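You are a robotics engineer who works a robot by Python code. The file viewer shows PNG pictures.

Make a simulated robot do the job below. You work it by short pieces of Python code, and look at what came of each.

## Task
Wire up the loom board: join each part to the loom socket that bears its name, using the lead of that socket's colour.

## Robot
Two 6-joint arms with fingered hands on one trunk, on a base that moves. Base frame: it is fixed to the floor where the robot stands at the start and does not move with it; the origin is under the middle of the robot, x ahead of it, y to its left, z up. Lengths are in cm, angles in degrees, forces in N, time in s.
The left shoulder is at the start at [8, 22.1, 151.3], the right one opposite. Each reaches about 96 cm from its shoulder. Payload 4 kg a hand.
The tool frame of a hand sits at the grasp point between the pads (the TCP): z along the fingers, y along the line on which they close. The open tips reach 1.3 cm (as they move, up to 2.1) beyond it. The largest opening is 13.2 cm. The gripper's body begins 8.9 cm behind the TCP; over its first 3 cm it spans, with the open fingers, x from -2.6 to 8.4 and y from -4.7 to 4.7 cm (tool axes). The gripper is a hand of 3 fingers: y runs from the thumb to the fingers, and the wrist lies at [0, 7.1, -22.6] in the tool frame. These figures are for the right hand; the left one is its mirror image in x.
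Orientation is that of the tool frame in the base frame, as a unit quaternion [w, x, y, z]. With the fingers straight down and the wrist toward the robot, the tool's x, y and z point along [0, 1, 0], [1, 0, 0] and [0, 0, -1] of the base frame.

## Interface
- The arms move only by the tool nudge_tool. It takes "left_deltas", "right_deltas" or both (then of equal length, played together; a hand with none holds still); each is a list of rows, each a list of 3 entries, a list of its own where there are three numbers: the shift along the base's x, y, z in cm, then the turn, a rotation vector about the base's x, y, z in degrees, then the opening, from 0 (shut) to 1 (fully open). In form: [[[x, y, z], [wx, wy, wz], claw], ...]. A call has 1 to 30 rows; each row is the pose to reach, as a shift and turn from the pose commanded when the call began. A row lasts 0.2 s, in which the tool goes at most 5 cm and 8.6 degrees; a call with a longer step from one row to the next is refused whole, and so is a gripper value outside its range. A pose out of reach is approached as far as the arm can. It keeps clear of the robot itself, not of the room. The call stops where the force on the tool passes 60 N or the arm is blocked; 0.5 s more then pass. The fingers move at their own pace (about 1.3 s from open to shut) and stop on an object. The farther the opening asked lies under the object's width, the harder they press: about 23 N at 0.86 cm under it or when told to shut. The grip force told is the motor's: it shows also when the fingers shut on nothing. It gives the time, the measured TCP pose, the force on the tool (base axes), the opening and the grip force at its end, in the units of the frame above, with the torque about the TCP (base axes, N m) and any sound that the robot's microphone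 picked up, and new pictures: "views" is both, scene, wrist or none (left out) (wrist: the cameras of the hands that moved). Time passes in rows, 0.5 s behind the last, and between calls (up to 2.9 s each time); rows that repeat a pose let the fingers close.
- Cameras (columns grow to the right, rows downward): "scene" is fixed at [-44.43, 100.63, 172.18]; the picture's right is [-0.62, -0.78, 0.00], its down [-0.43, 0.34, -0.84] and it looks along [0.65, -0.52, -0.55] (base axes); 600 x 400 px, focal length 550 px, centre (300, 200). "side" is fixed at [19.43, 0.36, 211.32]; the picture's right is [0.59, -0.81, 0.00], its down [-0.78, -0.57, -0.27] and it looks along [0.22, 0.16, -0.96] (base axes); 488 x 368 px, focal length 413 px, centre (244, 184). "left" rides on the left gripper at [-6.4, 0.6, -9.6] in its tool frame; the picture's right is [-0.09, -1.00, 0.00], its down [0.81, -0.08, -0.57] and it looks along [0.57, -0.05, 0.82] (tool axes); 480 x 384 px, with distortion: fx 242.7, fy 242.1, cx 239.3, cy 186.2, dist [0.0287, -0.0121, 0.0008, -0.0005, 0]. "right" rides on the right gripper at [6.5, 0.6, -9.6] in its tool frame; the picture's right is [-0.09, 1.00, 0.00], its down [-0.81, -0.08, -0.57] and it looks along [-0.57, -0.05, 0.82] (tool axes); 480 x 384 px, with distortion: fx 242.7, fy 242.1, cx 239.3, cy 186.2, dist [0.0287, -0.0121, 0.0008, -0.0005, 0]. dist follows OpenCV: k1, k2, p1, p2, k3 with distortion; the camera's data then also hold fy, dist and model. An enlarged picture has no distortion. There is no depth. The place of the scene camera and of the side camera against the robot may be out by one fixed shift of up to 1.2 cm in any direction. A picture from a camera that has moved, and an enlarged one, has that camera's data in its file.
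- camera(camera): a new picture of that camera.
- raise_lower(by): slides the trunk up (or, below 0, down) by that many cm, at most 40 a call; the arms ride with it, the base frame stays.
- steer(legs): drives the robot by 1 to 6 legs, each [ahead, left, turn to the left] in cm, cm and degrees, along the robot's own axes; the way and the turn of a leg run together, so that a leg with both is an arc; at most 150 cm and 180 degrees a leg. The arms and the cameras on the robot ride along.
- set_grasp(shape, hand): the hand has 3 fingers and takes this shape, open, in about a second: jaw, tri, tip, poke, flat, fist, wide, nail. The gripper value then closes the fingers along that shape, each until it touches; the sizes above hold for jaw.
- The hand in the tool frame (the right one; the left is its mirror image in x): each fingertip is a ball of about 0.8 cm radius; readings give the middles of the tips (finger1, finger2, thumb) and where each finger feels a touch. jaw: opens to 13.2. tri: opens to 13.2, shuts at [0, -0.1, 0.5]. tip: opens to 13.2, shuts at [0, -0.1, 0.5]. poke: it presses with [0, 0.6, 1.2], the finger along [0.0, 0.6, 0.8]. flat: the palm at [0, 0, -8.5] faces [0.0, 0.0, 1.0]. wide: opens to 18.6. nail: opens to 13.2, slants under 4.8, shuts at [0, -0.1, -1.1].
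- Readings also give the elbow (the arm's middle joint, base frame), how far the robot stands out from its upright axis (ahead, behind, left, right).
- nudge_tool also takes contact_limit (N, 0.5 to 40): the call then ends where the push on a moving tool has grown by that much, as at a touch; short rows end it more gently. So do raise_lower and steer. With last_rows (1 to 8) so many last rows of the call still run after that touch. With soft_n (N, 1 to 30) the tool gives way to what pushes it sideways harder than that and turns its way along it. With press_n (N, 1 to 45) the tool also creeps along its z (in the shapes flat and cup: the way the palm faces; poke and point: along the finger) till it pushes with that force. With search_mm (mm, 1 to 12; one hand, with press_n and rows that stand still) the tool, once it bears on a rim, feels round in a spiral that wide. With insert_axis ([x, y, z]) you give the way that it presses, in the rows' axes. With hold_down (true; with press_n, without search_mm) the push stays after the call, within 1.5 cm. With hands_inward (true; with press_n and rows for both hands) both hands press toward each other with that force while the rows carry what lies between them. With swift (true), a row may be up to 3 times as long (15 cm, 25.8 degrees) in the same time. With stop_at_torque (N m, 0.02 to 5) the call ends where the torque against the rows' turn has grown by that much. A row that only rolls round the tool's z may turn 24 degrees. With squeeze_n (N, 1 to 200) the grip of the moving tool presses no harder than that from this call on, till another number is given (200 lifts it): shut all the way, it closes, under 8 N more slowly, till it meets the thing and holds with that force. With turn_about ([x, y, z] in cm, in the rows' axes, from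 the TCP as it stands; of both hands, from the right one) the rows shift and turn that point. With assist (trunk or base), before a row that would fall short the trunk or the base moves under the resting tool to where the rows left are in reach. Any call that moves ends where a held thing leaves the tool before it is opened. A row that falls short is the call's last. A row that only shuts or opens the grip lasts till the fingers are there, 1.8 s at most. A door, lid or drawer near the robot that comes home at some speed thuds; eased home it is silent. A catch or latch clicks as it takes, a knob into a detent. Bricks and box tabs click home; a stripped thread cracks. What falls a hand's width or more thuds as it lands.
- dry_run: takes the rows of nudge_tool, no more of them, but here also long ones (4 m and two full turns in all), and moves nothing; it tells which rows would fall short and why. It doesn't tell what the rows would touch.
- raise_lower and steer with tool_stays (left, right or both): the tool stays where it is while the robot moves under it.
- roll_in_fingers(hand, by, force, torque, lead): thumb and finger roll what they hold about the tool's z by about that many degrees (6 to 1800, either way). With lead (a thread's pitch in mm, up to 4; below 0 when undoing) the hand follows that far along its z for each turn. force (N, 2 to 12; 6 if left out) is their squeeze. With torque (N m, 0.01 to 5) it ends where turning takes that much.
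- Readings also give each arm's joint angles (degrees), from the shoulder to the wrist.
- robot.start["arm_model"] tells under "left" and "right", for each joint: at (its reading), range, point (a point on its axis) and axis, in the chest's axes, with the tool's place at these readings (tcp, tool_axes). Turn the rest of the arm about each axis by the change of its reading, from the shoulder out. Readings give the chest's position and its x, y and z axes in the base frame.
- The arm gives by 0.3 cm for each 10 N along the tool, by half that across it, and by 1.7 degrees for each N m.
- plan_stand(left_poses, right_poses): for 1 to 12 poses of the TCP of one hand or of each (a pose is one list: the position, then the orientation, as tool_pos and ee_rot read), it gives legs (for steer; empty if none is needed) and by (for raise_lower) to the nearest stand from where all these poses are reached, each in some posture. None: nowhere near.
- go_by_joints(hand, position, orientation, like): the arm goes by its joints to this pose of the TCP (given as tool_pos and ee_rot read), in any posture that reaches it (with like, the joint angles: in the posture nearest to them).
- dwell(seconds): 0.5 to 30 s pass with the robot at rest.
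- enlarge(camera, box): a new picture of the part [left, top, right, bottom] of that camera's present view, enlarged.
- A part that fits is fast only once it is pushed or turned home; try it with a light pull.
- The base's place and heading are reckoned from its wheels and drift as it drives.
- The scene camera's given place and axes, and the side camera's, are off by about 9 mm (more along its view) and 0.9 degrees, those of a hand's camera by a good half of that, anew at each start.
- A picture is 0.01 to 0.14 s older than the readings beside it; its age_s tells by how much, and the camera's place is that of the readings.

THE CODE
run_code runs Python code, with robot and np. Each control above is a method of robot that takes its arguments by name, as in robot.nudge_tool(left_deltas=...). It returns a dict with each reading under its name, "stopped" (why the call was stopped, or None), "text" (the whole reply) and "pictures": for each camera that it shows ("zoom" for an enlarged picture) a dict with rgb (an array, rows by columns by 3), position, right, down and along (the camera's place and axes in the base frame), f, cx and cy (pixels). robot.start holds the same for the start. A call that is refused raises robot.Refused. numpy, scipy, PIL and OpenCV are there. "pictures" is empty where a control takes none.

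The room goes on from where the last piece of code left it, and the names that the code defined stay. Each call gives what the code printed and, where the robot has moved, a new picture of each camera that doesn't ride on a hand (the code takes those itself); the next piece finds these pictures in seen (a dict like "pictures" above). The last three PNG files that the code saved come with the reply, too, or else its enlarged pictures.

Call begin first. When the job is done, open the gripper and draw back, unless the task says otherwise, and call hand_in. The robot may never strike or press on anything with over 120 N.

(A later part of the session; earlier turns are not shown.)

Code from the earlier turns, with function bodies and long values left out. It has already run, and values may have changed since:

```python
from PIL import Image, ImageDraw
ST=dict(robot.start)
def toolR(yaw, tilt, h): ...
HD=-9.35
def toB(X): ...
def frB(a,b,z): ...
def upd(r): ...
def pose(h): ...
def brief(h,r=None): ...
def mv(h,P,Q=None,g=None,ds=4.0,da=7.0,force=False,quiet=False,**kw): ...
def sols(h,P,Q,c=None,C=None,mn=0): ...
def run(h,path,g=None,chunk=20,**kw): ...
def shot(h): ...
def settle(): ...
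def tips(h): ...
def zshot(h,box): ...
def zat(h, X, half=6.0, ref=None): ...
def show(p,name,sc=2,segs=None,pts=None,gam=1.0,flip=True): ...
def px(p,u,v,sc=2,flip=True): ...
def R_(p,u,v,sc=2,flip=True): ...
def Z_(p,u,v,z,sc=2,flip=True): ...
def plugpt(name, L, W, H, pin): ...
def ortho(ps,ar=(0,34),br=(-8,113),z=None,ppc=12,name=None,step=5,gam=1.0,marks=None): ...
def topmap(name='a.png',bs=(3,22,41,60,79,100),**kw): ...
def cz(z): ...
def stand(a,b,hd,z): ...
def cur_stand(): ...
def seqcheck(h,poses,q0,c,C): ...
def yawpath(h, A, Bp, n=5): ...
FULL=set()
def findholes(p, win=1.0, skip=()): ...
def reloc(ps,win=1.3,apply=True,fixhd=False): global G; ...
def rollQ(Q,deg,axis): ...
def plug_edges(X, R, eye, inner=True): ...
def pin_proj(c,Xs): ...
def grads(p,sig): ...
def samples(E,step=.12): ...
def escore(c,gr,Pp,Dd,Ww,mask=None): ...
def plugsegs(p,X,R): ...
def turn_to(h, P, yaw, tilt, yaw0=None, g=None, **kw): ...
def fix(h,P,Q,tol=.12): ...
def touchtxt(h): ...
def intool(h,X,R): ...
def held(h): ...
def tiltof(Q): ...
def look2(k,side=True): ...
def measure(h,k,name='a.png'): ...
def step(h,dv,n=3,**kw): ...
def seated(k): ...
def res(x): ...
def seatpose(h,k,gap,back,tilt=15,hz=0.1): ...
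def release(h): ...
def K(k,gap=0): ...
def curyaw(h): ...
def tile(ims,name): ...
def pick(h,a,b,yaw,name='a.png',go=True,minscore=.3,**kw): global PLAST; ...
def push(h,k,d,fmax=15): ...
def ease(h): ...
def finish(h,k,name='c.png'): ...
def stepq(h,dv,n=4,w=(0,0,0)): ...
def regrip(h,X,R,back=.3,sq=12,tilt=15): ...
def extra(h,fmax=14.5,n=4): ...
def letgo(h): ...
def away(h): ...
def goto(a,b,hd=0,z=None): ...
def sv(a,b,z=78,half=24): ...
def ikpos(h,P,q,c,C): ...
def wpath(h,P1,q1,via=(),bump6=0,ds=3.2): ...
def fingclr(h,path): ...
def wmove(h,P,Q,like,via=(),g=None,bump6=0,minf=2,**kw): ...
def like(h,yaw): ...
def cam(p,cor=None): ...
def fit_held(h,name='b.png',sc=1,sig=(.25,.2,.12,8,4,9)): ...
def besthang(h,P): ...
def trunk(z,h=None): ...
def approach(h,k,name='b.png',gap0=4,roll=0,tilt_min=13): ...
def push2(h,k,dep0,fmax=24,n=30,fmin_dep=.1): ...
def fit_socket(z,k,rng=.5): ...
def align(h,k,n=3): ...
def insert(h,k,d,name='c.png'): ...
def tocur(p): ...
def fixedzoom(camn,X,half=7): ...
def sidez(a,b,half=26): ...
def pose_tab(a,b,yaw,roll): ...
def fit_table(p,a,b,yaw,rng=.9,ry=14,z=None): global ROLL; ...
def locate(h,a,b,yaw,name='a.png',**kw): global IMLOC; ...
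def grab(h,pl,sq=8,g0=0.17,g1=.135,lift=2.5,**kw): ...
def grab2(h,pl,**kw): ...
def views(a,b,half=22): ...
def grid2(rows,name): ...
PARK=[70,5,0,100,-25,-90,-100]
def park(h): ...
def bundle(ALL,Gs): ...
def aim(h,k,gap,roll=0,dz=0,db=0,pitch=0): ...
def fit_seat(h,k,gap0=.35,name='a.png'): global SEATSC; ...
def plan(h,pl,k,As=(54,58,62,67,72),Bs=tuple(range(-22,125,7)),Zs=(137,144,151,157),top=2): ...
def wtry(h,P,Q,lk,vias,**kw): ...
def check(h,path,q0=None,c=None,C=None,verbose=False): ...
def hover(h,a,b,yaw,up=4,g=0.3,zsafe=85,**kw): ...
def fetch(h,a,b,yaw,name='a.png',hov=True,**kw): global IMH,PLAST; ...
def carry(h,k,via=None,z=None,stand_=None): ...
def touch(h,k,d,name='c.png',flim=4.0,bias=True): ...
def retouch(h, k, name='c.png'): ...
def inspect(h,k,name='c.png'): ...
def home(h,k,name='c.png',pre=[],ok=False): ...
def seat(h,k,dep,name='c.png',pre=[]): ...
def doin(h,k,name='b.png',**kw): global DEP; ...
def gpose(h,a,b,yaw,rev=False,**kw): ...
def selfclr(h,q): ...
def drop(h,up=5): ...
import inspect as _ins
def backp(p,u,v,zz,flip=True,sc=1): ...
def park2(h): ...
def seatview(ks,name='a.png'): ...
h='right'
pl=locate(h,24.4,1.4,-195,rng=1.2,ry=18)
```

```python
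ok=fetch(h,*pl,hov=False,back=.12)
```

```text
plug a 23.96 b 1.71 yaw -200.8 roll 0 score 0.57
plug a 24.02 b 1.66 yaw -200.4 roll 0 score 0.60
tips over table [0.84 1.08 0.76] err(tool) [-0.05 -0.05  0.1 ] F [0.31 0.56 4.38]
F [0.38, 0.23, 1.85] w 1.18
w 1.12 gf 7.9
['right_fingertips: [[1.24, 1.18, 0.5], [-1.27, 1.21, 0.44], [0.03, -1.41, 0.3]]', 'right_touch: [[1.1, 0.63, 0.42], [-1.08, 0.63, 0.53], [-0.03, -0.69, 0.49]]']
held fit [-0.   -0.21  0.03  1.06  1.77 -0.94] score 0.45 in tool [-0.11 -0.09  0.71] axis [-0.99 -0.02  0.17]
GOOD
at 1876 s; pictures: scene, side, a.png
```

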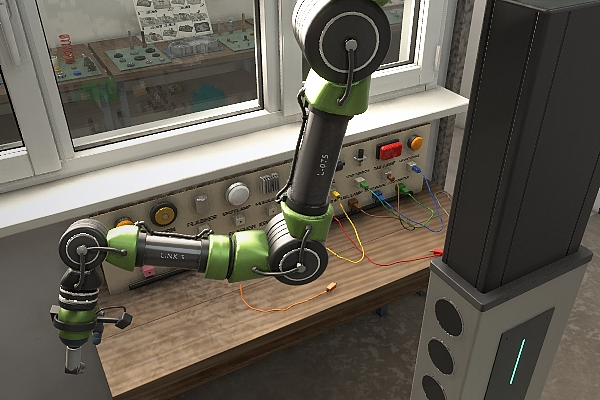

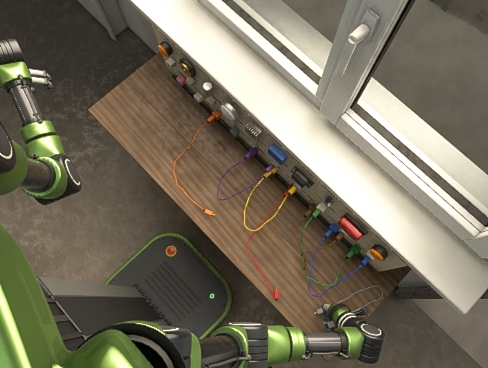

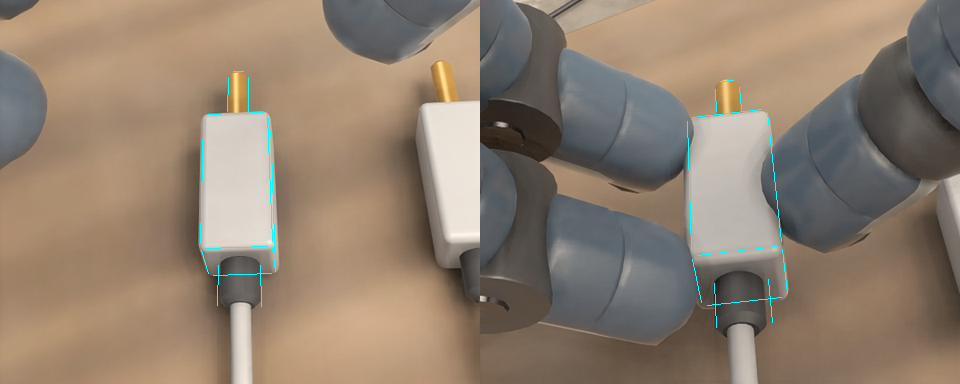

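```python
P,Q=pose(h);mv(h,P+[0,0,3],Q,force=True,quiet=True)
Pg=frB(20,1,124);m,yw,tl,q=besthang(h,Pg)
wtry(h,Pg,toolR(HD+yw,tl,h),q,[[frB(19,0,92),frB(18,0,108)],[frB(17,0,95)],[]],ds=1.6);upd(robot.dwell(seconds=2));brief(h)
trunk(155)
goto(62.5,90,0,None);upd(robot.dwell(seconds=6));brief(h)
topmap(bs=(3,22,41,60,79,100))
```

```text
[(16, 30, 65, [67.0, 1.0, 0.0, 131.0, 51.0, -78.0, -144.0]), (13, 60, 65, [66.0, 16.0, 0.0, 111.0, 71.0, -96.0, -159.0]), (12, 30, 50, [61.0, 6.0, 0.0, 135.0, 37.0, -89.0, -144.0])]
right P [ 34.33 -24.24 124.25] B [ 20.05   0.95 124.25] F [0.2, 0.1, -0.8] w 1.16 gf 7.6 stop None
stand [ 62.2  89.3  -0.  154.7]
right P [ 39.47  16.17 128.13] B [ 20.49  41.68 128.13] F [-0.4, -0.1, -0.6] w 1.17 gf 8.2 stop None
at 1900 s; pictures: scene, side, a.png
```

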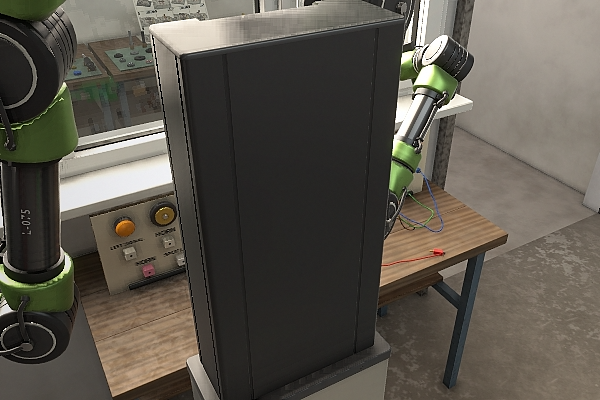

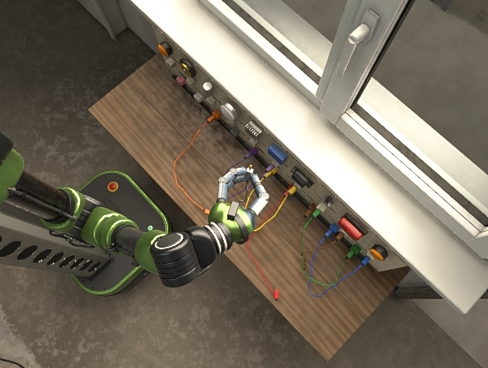

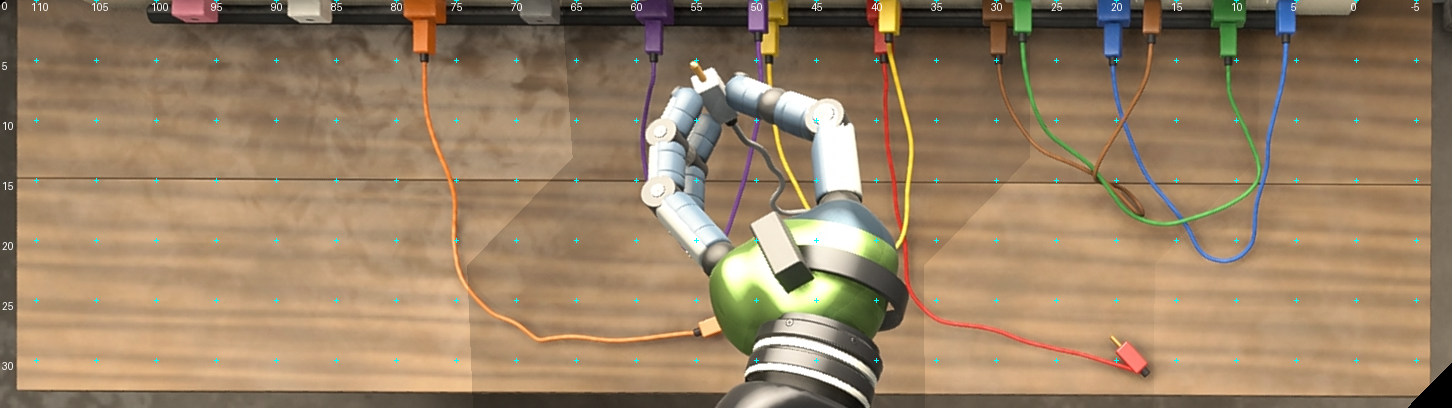

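```python
P,Q=pose(h);wtry(h,frB(23,39.5,122.5),Q,ST[h+'_joint angles'],[[]],ds=.4);upd(robot.dwell(seconds=6))
Bk=K('B3');P=frB(13,Bk[1],84);Q=toolR(HD,18,h)
wtry(h,P,Q,like(h,0),[[frB(22,42,115),frB(17,57,97)],[frB(20,43,114),frB(15,57,97)],[]],ds=1.5);settle();brief(h)
reloc([shot(h)],win=1.3,fixhd=False)
show(shot(h),'c.png',2,gam=1)
topmap(bs=(22,41,60,79))
```

```text
right P [50.28 39.78 84.12] B [13.01 66.55 84.12] F [0.1, -0.3, -0.2] w 1.14 gf 8.0 stop None
reloc [ 0.29 -0.14  0.43  0.09] {'B1': 0.2, 'B3': 0.2, 'T3': 0.4}
at 1919 s; pictures: scene, side, c.png, a.png
```

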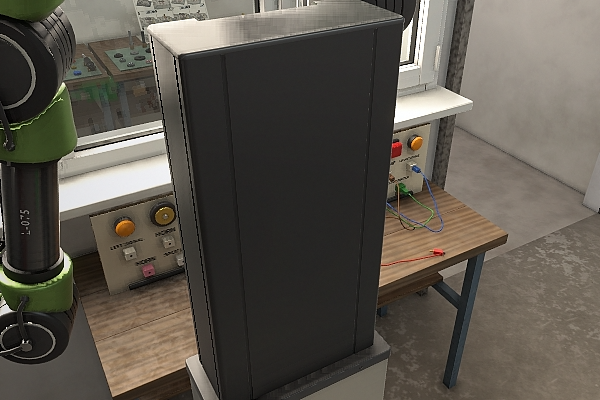

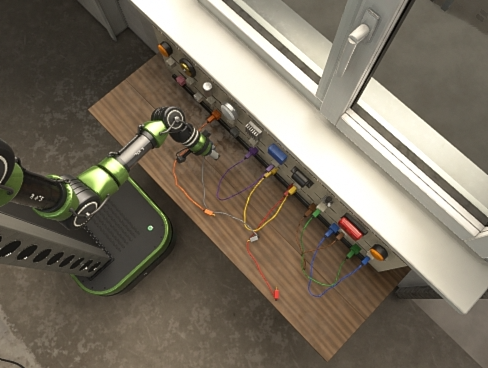

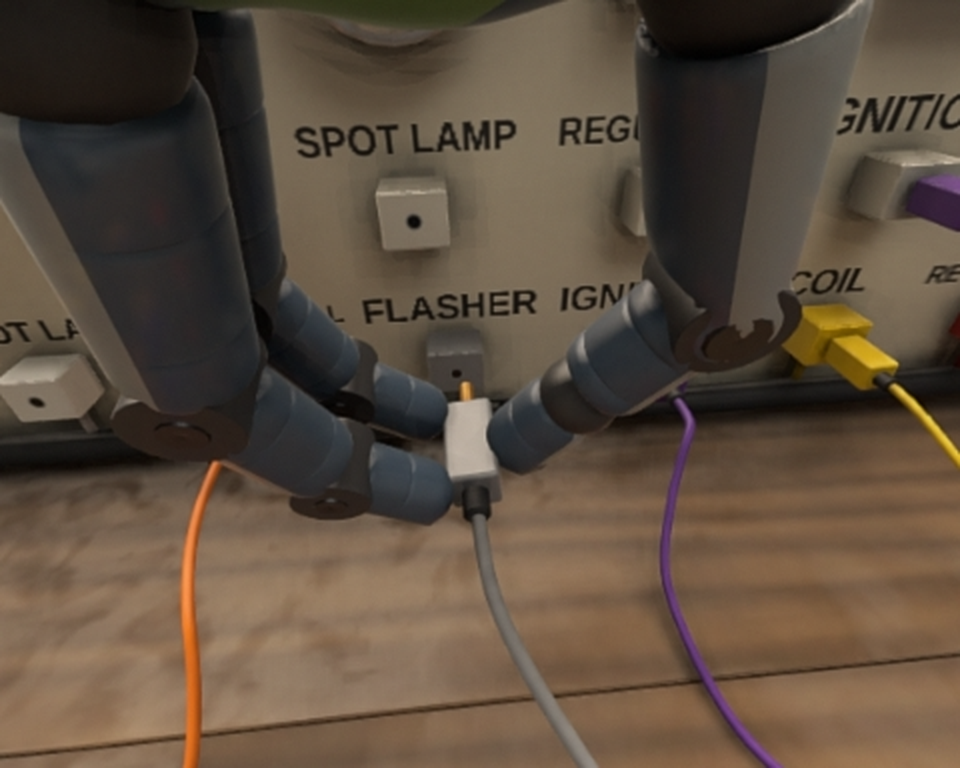

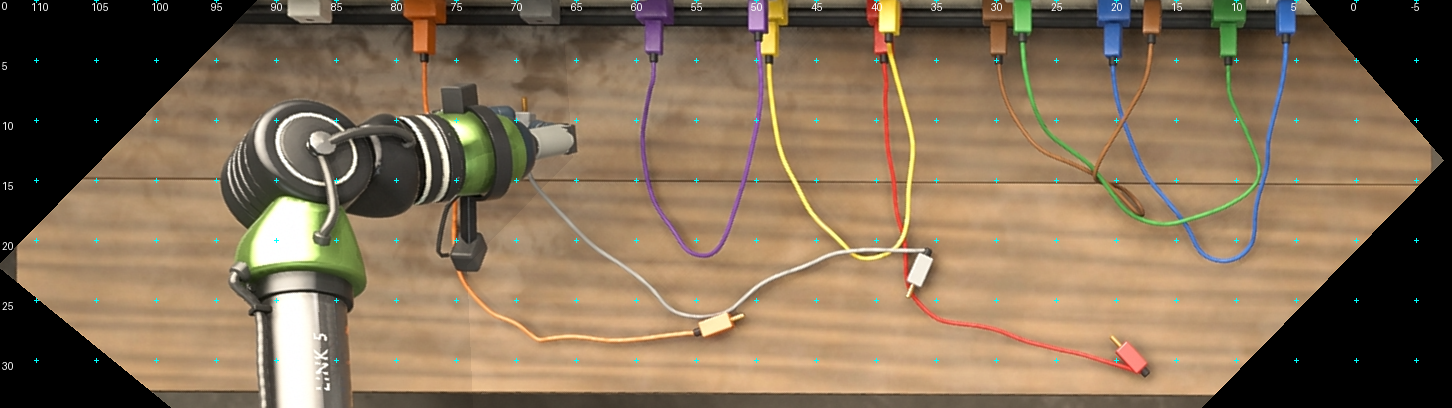

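```python
reloc([shot(h)],win=.8,fixhd=True)
d=approach(h,'B3',name='a.png',tilt_min=14);DEP,im=touch(h,'B3',d,name='b.png');print(DEP)
```

```text
reloc [ 0.   -0.    0.    0.09] {'B1': 0.2, 'B3': 0.2, 'T3': 0.3}
held fit [-0.06 -0.    0.04  0.14  1.03  0.96] score 0.47 in tool [-0.05 -0.09  0.66] axis [-0.98 -0.    0.19]
meas: gap 1.13 db -0.18 dz -0.02 yaw -0.1 pitch 2.8 | plug 0.43 ring 0.99 shift -0.13 -0.01
meas: gap 0.72 db 0.09 dz -0.12 yaw -0.3 pitch 3.0 | plug 0.44 ring 0.99 shift -0.20 0.02
meas: gap 0.74 db -0.08 dz 0.03 yaw -0.3 pitch 2.8 | plug 0.44 ring 0.99 shift -0.17 0.01
meas: gap 0.78 db 0.02 dz -0.03 yaw -0.3 pitch 2.8 | plug 0.44 ring 0.99 shift -0.27 0.01
tilt 14.0 q [-8.1, 14.4, 0.0, 51.3, -45.9, -66.6, -57.9]
touch -0.11:0.6 -0.15:2.9 -0.12:5.8 []
-0.12255756978410037
at 1931 s; pictures: scene, side, a.png, b.png
```

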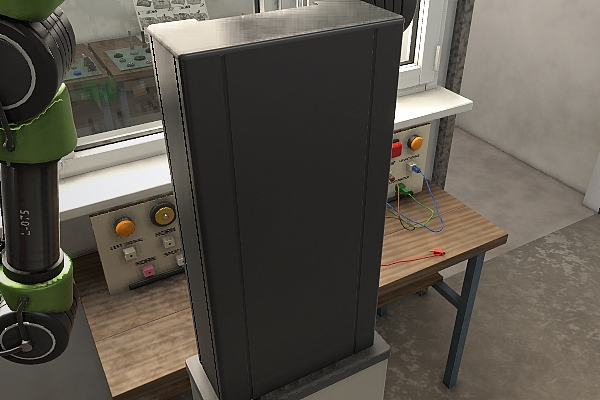

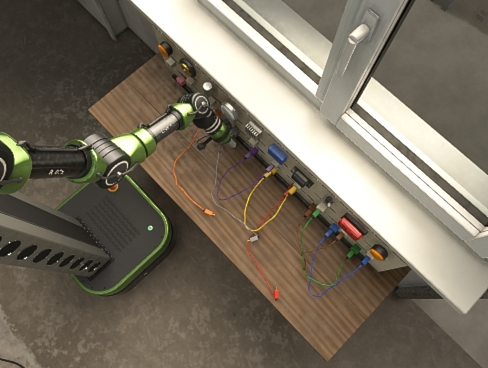

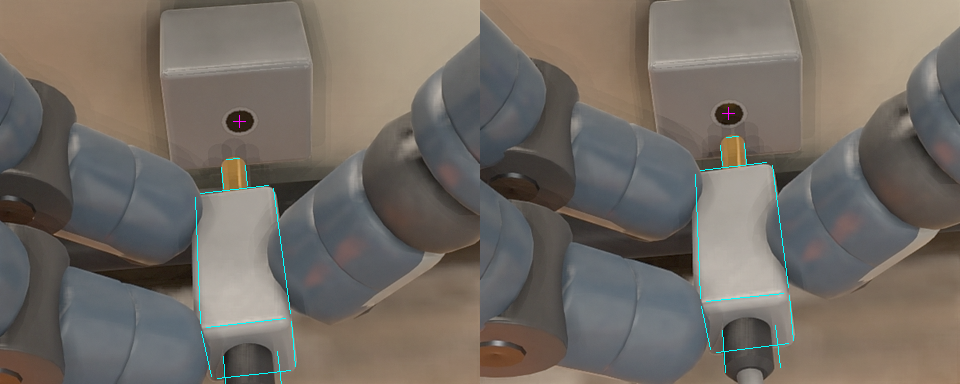

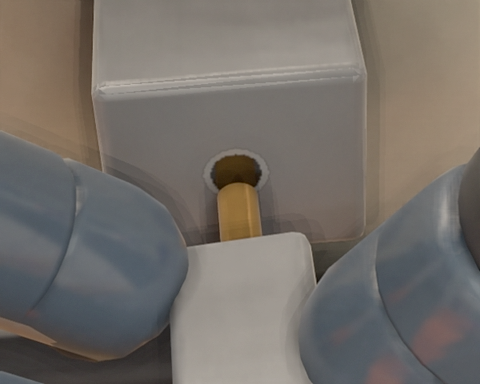

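```python
DEP,im=retouch(h,'B3','b.png');print(DEP)
```

```text
meas: gap 0.14 db 0.00 dz 0.13 yaw 0.9 pitch 2.8 | plug 0.44 ring 0.88 shift 0.04 0.00
offset on the face db 0.00 dz 0.28
meas: gap 0.24 db 0.05 dz 0.09 yaw 0.1 pitch 3.1 | plug 0.45 ring 0.95 shift 0.03 0.01
meas: gap 0.24 db -0.08 dz -0.18 yaw 0.1 pitch 3.0 | plug 0.45 ring 0.69 shift -0.23 -0.01
touch -0.07:0.1 -0.06:-0.0 0.08:0.1 0.35:0.8 0.40:1.8 0.40:1.3 0.38:2.8 0.54:3.9 []
0.5449000864817624
at 1942 s; pictures: scene, side, b.png
```

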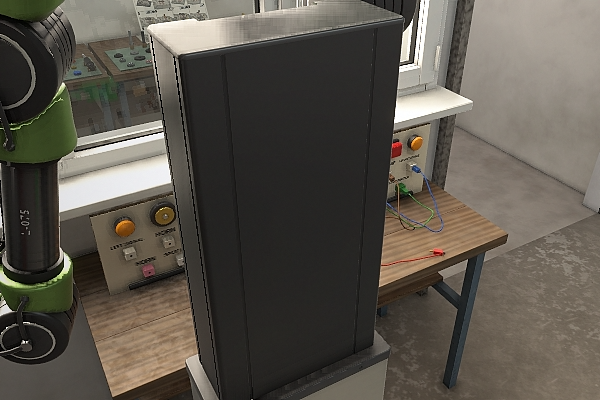

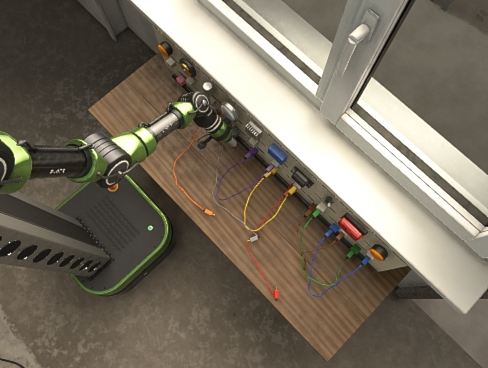

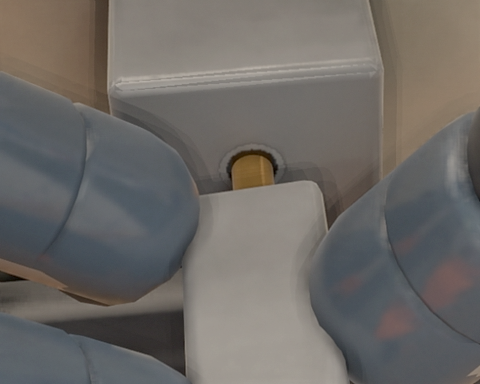

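```python
ok=seat(h,'B3',DEP,name='b.png',pre=[im]);print(ok,FULL)
```

```text
B3 0.67:3 0.77:5 0.82:6 0.79:7 0.87:9 0.91:11 0.92:13 0.93:15 Flat 0.7 1.2 T [0.01 0.07 0.03] NO SNAP
held fit [-0.18 -0.02  0.06 -1.95  5.15 -0.14] score 0.31 in tool [ 0.12 -0.11  0.56] axis [-0.96 -0.01  0.27]
seat B3: gap 0.35 roll -15 pitch 1.7 yaw -0.1 shift -0.13 0.04 scores [0.48 0.29]
regrip err [-0.14 -0.07 -0.11] F [-1.55, 0.65, 0.01] w 0.97
['right_fingertips: [[1.14, 1.23, 0.46], [-1.22, 1.31, 0.57], [-0.01, -1.17, 0.26]]', 'right_touch: [[1.11, 0.67, 0.46], [-1.03, 0.7, 0.47], [-0.01, -0.66, 0.46]]']
B3 0.90:3 0.88:6 0.89:7 0.92:10 1.04:11 1.06:13 1.07:16 1.08:18 Flat 1.2 -1.1 T [0.02 0.16 0.15] NO SNAP
seat B3: gap 0.48 roll -17 pitch 0.8 yaw -0.4 shift -0.16 0.16 scores [0.57 0.24]
regrip err [ 0.05 -0.08  0.19] F [-0.05, 0.34, -0.28] w 0.81
['right_fingertips: [[1.21, 1.14, 0.49], [-1.27, 1.27, 0.53], [0.02, -1.1, 0.28]]', 'right_touch: [[0.78, 0.72, 0.63], [-1.12, 0.83, 0.57], [-0.03, -0.53, 0.35]]']
B3 0.78:3 0.90:5 0.94:8 0.90:10 1.08:9 1.12:9['heard: snap'] Flat 0.3 -0.4 T [0.01 0.09 0.07] SNAP
extra 0.03:12 0.05:15
seat B3: gap 0.05 roll -21 pitch 0.4 yaw -0.6 shift -0.12 0.04 scores [0.51 0.28]
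True {'B5', 'T8', 'T6', 'B7', 'B2', 'B4', 'B3', 'B8', 'T9', 'B6', 'B9', 'T7', 'T5'}
at 1997 s; pictures: scene, side, b.png
```

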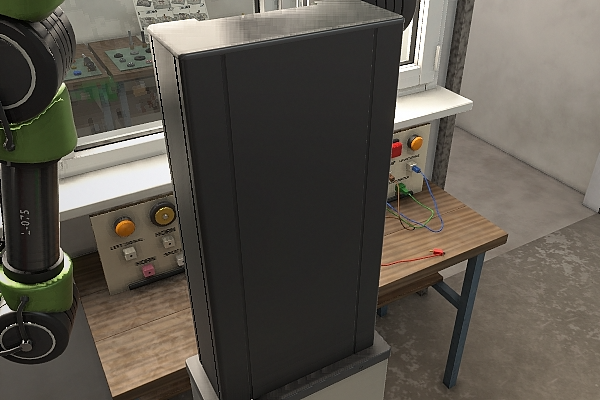

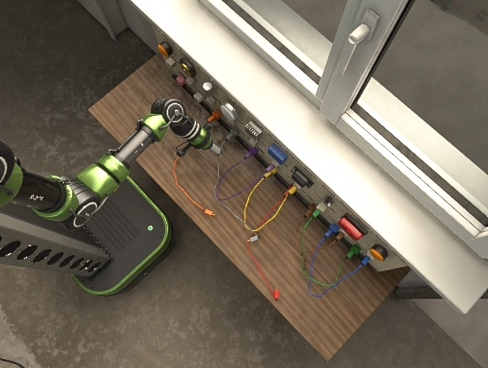

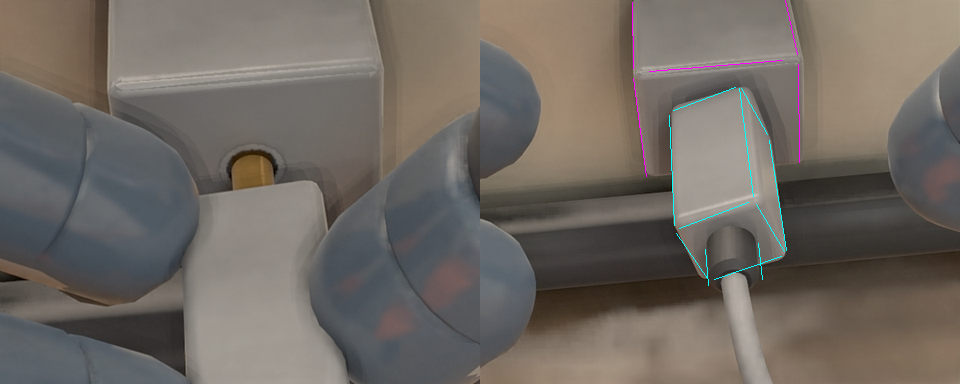

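```python
park2(h)
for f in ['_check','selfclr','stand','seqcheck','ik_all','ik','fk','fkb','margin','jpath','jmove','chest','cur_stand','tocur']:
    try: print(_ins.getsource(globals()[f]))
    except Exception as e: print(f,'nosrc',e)
print(robot.start['arm_model']['left']);print(PARK)
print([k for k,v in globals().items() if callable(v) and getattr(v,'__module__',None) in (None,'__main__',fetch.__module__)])
```

```text
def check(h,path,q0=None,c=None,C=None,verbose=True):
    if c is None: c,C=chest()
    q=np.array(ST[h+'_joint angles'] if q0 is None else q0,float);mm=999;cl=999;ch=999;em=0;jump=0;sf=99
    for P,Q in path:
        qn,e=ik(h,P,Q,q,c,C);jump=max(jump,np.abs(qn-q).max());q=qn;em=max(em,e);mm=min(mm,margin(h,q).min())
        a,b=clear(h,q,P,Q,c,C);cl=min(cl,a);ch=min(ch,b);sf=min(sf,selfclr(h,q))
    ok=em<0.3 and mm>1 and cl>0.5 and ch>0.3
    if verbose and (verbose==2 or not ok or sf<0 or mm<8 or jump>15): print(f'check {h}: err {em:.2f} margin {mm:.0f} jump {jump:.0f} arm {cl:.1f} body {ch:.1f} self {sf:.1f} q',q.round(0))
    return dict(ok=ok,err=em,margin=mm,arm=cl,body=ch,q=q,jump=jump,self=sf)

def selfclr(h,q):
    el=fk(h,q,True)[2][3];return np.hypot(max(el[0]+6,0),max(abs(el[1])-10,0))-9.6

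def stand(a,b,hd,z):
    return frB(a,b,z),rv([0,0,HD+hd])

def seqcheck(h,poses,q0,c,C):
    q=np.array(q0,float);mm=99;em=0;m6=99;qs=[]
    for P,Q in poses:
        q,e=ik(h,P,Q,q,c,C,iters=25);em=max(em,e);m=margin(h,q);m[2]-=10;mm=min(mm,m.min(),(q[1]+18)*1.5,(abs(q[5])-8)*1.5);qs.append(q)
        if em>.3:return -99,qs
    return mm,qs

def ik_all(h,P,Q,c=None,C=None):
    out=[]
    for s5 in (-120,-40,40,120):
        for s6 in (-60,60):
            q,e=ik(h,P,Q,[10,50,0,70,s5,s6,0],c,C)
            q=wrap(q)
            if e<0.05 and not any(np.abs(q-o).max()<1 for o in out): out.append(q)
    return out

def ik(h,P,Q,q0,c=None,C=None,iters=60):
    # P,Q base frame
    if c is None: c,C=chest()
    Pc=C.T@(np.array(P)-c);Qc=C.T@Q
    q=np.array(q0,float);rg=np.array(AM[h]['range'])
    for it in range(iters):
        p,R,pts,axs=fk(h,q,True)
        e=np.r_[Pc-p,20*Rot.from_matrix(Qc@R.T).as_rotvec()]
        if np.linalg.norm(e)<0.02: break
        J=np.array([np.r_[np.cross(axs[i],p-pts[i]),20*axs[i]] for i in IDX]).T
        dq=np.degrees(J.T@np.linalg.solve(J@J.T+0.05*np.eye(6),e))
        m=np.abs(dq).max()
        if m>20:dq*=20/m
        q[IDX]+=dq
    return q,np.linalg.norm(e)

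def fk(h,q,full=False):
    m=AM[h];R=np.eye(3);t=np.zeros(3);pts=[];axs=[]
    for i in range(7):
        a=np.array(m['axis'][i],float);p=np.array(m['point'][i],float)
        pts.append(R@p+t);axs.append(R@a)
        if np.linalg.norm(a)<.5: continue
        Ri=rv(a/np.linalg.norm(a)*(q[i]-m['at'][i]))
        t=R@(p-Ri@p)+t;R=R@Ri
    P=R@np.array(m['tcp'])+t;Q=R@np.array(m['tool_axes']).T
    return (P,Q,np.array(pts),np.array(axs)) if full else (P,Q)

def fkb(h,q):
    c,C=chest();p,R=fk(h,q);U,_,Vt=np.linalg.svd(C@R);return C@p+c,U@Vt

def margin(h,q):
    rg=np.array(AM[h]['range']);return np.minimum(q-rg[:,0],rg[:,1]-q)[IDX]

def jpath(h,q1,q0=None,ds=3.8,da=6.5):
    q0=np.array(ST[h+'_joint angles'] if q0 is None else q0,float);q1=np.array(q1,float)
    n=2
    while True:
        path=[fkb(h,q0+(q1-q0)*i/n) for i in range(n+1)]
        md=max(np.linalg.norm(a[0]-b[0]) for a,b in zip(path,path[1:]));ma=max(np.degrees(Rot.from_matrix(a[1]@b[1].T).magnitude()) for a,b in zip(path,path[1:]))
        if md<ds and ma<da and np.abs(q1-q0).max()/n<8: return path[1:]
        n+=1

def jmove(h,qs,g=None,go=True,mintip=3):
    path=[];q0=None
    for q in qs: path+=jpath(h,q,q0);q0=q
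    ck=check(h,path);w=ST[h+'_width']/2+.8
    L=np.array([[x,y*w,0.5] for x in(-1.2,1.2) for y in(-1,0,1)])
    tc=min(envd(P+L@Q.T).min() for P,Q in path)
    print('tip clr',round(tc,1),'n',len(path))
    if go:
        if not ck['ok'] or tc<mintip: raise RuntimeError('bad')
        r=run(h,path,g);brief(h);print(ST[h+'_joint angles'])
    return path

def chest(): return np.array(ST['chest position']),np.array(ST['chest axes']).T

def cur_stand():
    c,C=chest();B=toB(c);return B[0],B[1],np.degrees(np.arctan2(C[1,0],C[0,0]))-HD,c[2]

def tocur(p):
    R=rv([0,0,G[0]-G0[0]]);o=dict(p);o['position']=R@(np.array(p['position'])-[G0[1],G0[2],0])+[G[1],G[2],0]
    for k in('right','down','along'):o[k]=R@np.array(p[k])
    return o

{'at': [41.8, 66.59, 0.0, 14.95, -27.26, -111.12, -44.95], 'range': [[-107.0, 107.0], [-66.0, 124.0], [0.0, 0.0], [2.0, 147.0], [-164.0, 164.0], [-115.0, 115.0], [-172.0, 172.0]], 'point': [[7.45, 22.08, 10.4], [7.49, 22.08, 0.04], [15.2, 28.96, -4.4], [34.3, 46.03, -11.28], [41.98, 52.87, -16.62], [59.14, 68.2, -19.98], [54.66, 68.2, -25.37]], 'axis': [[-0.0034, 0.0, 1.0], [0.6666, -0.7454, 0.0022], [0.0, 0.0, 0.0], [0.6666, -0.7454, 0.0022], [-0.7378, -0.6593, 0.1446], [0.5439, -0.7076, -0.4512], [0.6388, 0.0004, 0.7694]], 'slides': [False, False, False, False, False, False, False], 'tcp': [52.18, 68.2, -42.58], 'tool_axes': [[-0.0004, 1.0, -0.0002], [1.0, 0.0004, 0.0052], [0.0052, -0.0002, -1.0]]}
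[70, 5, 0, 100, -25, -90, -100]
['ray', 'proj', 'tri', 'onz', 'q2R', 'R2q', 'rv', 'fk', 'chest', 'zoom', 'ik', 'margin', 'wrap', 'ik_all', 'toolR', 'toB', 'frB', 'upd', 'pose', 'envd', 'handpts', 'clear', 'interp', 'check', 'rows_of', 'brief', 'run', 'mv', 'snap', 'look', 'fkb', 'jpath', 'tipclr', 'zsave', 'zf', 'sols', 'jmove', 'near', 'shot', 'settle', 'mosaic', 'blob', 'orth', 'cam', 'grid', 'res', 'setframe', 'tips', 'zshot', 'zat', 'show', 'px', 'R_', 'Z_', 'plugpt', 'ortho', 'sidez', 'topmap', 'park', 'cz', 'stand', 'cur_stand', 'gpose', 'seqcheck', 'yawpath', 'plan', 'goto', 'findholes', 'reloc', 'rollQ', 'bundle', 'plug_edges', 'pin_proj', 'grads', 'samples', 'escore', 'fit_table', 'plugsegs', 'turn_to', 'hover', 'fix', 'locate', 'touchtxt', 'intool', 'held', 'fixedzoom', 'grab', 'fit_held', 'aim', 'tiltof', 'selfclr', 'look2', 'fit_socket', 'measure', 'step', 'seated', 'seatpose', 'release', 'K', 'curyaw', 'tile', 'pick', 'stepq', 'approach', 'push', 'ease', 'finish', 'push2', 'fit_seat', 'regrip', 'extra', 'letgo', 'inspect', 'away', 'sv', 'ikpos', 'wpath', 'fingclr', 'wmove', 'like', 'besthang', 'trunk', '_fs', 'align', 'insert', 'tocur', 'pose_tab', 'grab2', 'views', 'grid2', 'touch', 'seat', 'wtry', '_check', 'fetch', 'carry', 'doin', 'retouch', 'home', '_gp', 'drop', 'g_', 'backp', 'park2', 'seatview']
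at 2004 s; pictures: scene, side
```

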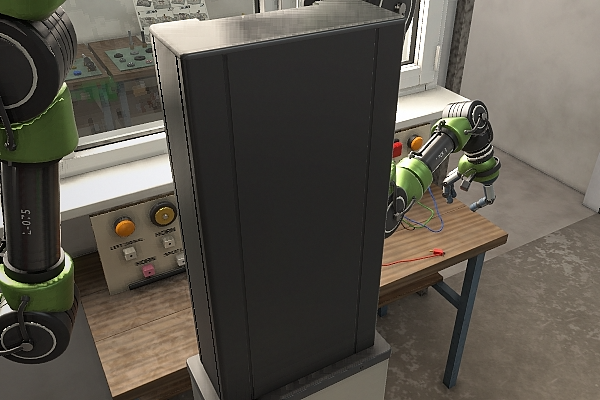

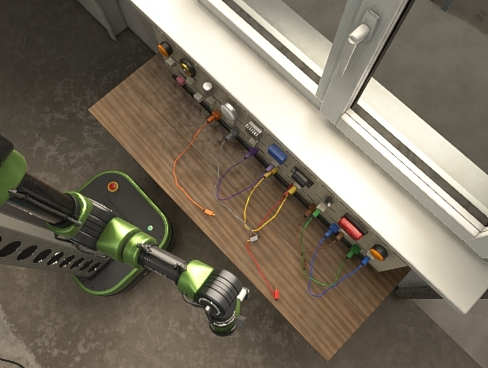

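```python
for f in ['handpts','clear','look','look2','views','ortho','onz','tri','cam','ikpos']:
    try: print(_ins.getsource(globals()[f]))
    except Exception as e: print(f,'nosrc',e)
r=upd(robot.set_grasp(shape='poke',hand='right'));print([l for l in r['text'].split('\n') if l.startswith('right')])
P,Q=pose('right');print(toB(P))
ims=[Image.fromarray(fixedzoom('scene',P+[0,0,10],22)['rgb']),Image.fromarray(fixedzoom('side',P+[0,0,10],22)['rgb']),show(shot('right'),None,1)]
tile(ims,'a.png')
```

```text
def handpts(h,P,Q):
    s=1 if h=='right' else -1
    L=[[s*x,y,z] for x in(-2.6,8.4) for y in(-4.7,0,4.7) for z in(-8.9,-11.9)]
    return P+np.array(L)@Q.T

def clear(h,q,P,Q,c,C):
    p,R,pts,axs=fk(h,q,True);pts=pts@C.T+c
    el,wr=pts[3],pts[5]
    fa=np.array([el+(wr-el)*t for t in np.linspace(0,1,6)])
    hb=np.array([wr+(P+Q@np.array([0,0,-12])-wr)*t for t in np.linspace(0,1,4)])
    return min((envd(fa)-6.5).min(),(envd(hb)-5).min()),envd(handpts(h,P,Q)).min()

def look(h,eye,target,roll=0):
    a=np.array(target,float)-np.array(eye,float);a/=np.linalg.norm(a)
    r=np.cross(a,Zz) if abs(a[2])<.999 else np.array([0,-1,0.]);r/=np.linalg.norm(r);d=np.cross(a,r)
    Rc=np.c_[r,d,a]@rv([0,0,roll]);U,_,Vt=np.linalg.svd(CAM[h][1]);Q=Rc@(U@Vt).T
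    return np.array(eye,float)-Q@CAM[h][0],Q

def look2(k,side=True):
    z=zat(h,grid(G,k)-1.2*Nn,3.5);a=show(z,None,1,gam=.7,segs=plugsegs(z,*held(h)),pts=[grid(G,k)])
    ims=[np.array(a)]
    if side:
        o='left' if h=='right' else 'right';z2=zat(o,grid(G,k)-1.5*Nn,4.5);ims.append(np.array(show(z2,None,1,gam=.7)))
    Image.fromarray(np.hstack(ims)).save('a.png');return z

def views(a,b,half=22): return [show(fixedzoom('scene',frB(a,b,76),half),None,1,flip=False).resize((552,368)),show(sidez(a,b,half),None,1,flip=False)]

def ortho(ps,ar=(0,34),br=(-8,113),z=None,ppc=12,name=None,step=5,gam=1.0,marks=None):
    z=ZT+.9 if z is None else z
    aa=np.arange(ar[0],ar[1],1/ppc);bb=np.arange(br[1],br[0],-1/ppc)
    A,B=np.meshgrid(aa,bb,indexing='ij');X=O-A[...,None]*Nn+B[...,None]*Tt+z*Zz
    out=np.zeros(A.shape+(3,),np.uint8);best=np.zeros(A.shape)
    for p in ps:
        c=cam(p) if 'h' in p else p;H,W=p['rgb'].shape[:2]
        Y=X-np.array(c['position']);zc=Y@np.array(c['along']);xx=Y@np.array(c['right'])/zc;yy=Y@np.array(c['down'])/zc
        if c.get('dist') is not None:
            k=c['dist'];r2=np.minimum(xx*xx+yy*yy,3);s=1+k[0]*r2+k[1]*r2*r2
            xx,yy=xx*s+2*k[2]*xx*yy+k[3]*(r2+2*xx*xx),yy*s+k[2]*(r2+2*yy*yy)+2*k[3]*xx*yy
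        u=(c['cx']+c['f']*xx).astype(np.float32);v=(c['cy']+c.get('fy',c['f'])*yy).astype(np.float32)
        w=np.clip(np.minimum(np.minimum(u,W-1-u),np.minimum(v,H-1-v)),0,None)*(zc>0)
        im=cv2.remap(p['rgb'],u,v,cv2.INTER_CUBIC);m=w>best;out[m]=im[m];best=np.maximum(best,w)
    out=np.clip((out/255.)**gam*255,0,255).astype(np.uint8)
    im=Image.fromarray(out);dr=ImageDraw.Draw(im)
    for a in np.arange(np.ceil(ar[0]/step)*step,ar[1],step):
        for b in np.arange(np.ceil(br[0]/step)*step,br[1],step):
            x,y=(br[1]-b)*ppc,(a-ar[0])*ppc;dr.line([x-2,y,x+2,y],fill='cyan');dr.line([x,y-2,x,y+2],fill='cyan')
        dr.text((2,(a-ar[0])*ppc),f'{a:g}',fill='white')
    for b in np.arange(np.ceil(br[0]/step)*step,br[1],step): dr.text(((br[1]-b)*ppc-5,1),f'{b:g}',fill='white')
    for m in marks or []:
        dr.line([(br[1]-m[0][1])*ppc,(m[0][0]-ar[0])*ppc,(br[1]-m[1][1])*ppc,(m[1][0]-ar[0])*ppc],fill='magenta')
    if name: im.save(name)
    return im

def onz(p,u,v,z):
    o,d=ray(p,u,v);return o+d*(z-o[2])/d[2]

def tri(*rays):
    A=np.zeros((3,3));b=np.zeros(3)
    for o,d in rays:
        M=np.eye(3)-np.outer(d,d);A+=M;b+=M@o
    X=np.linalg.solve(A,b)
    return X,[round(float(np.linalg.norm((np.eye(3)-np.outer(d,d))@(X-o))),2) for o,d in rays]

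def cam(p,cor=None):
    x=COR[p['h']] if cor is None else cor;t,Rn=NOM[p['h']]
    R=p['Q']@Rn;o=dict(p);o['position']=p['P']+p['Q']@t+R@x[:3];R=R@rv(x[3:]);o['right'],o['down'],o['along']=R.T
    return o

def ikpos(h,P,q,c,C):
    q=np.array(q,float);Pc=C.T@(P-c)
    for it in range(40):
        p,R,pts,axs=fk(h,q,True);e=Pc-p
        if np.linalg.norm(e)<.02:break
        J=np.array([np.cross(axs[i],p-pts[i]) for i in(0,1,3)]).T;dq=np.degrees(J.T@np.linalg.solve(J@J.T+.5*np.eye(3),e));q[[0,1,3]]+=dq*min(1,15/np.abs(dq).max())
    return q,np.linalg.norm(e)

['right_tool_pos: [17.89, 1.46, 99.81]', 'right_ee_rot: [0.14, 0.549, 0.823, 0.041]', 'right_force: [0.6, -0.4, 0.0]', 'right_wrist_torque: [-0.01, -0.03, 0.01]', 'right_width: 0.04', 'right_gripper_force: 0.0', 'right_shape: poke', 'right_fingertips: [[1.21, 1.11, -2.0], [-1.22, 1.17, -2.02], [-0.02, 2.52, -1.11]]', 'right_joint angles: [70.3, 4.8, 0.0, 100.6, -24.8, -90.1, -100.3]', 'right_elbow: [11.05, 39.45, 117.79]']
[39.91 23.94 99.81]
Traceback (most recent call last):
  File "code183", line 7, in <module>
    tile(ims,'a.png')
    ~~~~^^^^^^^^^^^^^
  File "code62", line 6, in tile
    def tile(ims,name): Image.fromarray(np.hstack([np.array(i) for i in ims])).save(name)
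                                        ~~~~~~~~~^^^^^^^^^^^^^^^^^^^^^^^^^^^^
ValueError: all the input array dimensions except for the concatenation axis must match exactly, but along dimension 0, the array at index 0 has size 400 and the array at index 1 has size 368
at 2006 s; pictures: scene, side, 2441_zoom.png, 2442_zoom.png
```

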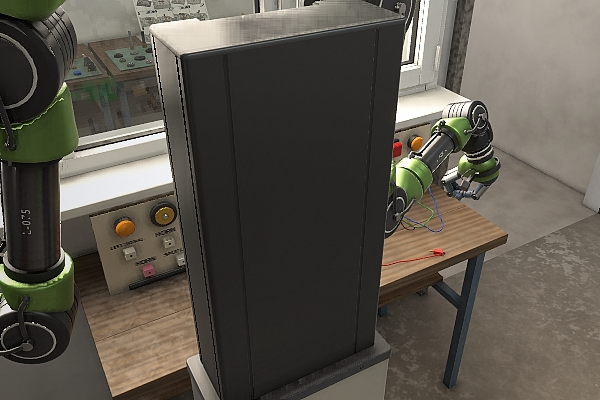

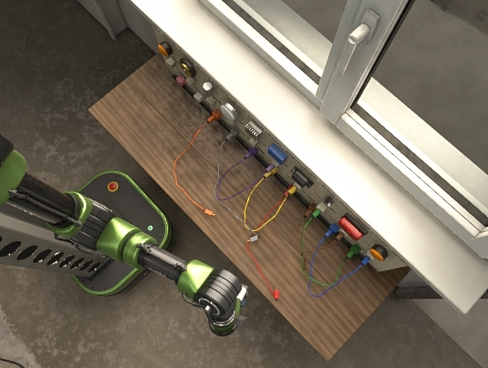

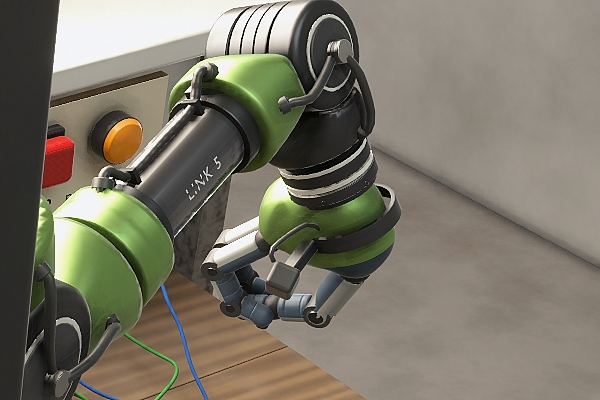

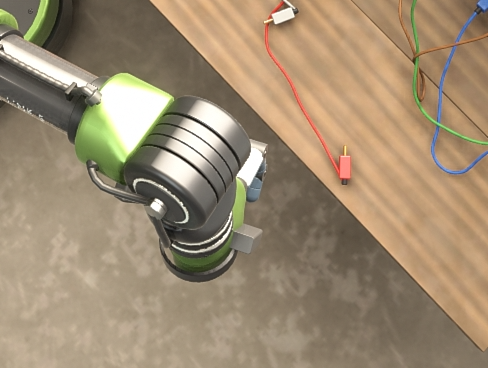

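```python
upd(robot.dwell(seconds=1.5));print(ST['right_fingertips'],ST['right_width'])
for g in(1,0,1):
    run('right',[pose('right')]*8,g);settle();print(g,ST['right_fingertips'],ST['right_width'])
P,Q=pose('right')
Image.fromarray(fixedzoom('scene',P+[0,0,6],14)['rgb']).save('a.png');show(shot('right'),'b.png',1);
```

```text
[[1.15, 1.33, -2.21], [-1.23, 1.35, -2.27], [-0.02, 2.6, -1.42]] 0.04
1 [[1.15, 1.33, -2.21], [-1.23, 1.35, -2.27], [-0.02, 2.6, -1.42]] 0.04
0 [[1.15, 1.33, -2.21], [-1.23, 1.35, -2.27], [-0.02, 2.6, -1.42]] 0.04
1 [[1.15, 1.33, -2.21], [-1.23, 1.35, -2.27], [-0.02, 2.6, -1.42]] 0.04
at 2019 s; pictures: scene, side, a.png, b.png
```

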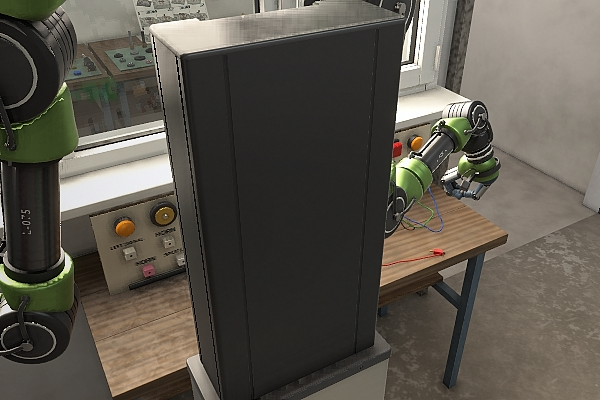

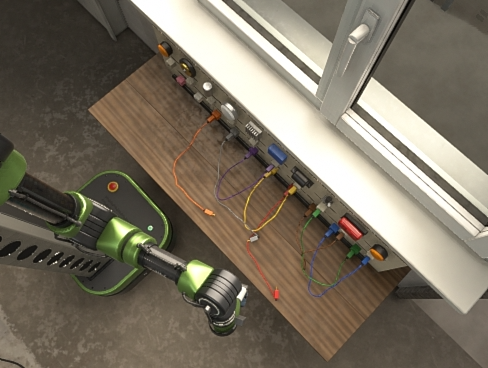

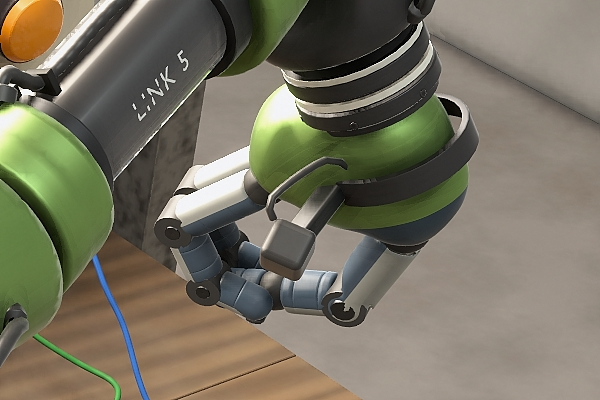

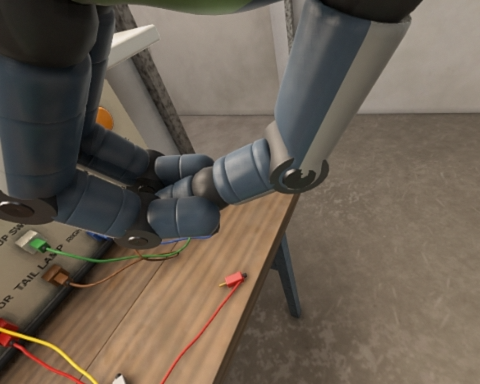

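```python
upd(robot.set_grasp(shape='jaw',hand='right'));upd(robot.dwell(seconds=1));print(ST['right_fingertips'])
upd(robot.set_grasp(shape='poke',hand='right'));upd(robot.dwell(seconds=1.5));print(ST['right_fingertips'])
P,Q=pose('right')
Image.fromarray(fixedzoom('scene',P+[0,0,6],14)['rgb']).save('a.png');show(shot('right'),'b.png',1);
```

```text
[[1.29, 7.48, 0.42], [-1.21, 7.36, 0.52], [-0.04, -7.56, 0.37]]
[[1.2, 1.31, -2.11], [-1.15, 1.29, -2.13], [0.04, 2.64, -1.26]]
at 2024 s; pictures: scene, side, a.png, b.png
```

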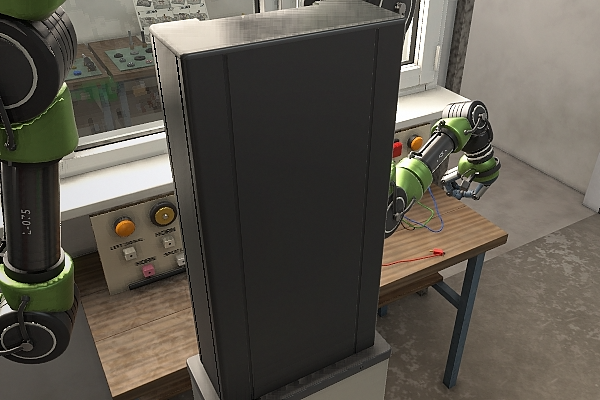

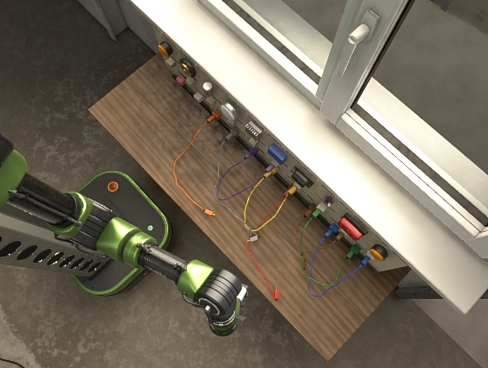

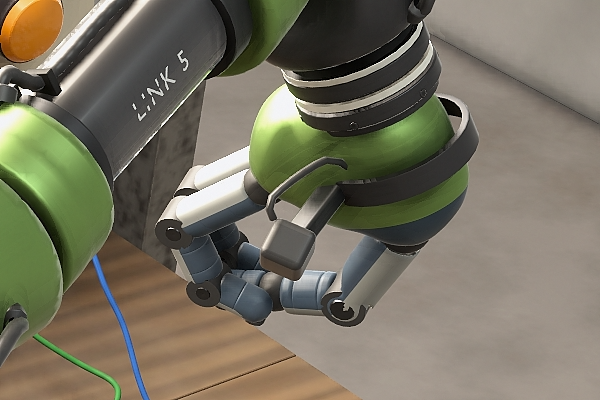

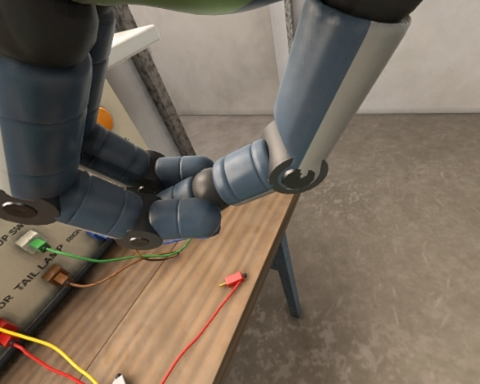

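```python
ims=[]
P,Q=pose('right')
for sh in('flat','fist','poke'):
    if sh!='poke':
        upd(robot.set_grasp(shape='jaw',hand='right'))
    upd(robot.set_grasp(shape=sh,hand='right'));upd(robot.dwell(seconds=1.2));print(sh,ST['right_fingertips'])
    ims.append(Image.fromarray(fixedzoom('scene',P+[0,0,6],14)['rgb']).resize((480,320)))
tile(ims,'a.png')
```

```text
flat [[1.29, 2.5, 1.54], [-1.2, 2.35, 1.62], [0.01, 2.16, 0.19]]
fist [[1.21, -3.45, -7.44], [-1.27, -3.52, -7.69], [-0.04, 0.3, 0.49]]
poke [[1.2, -1.67, -4.07], [-1.2, -1.69, -4.21], [0.03, 3.88, -1.65]]
at 2033 s; pictures: scene, side, a.png
```

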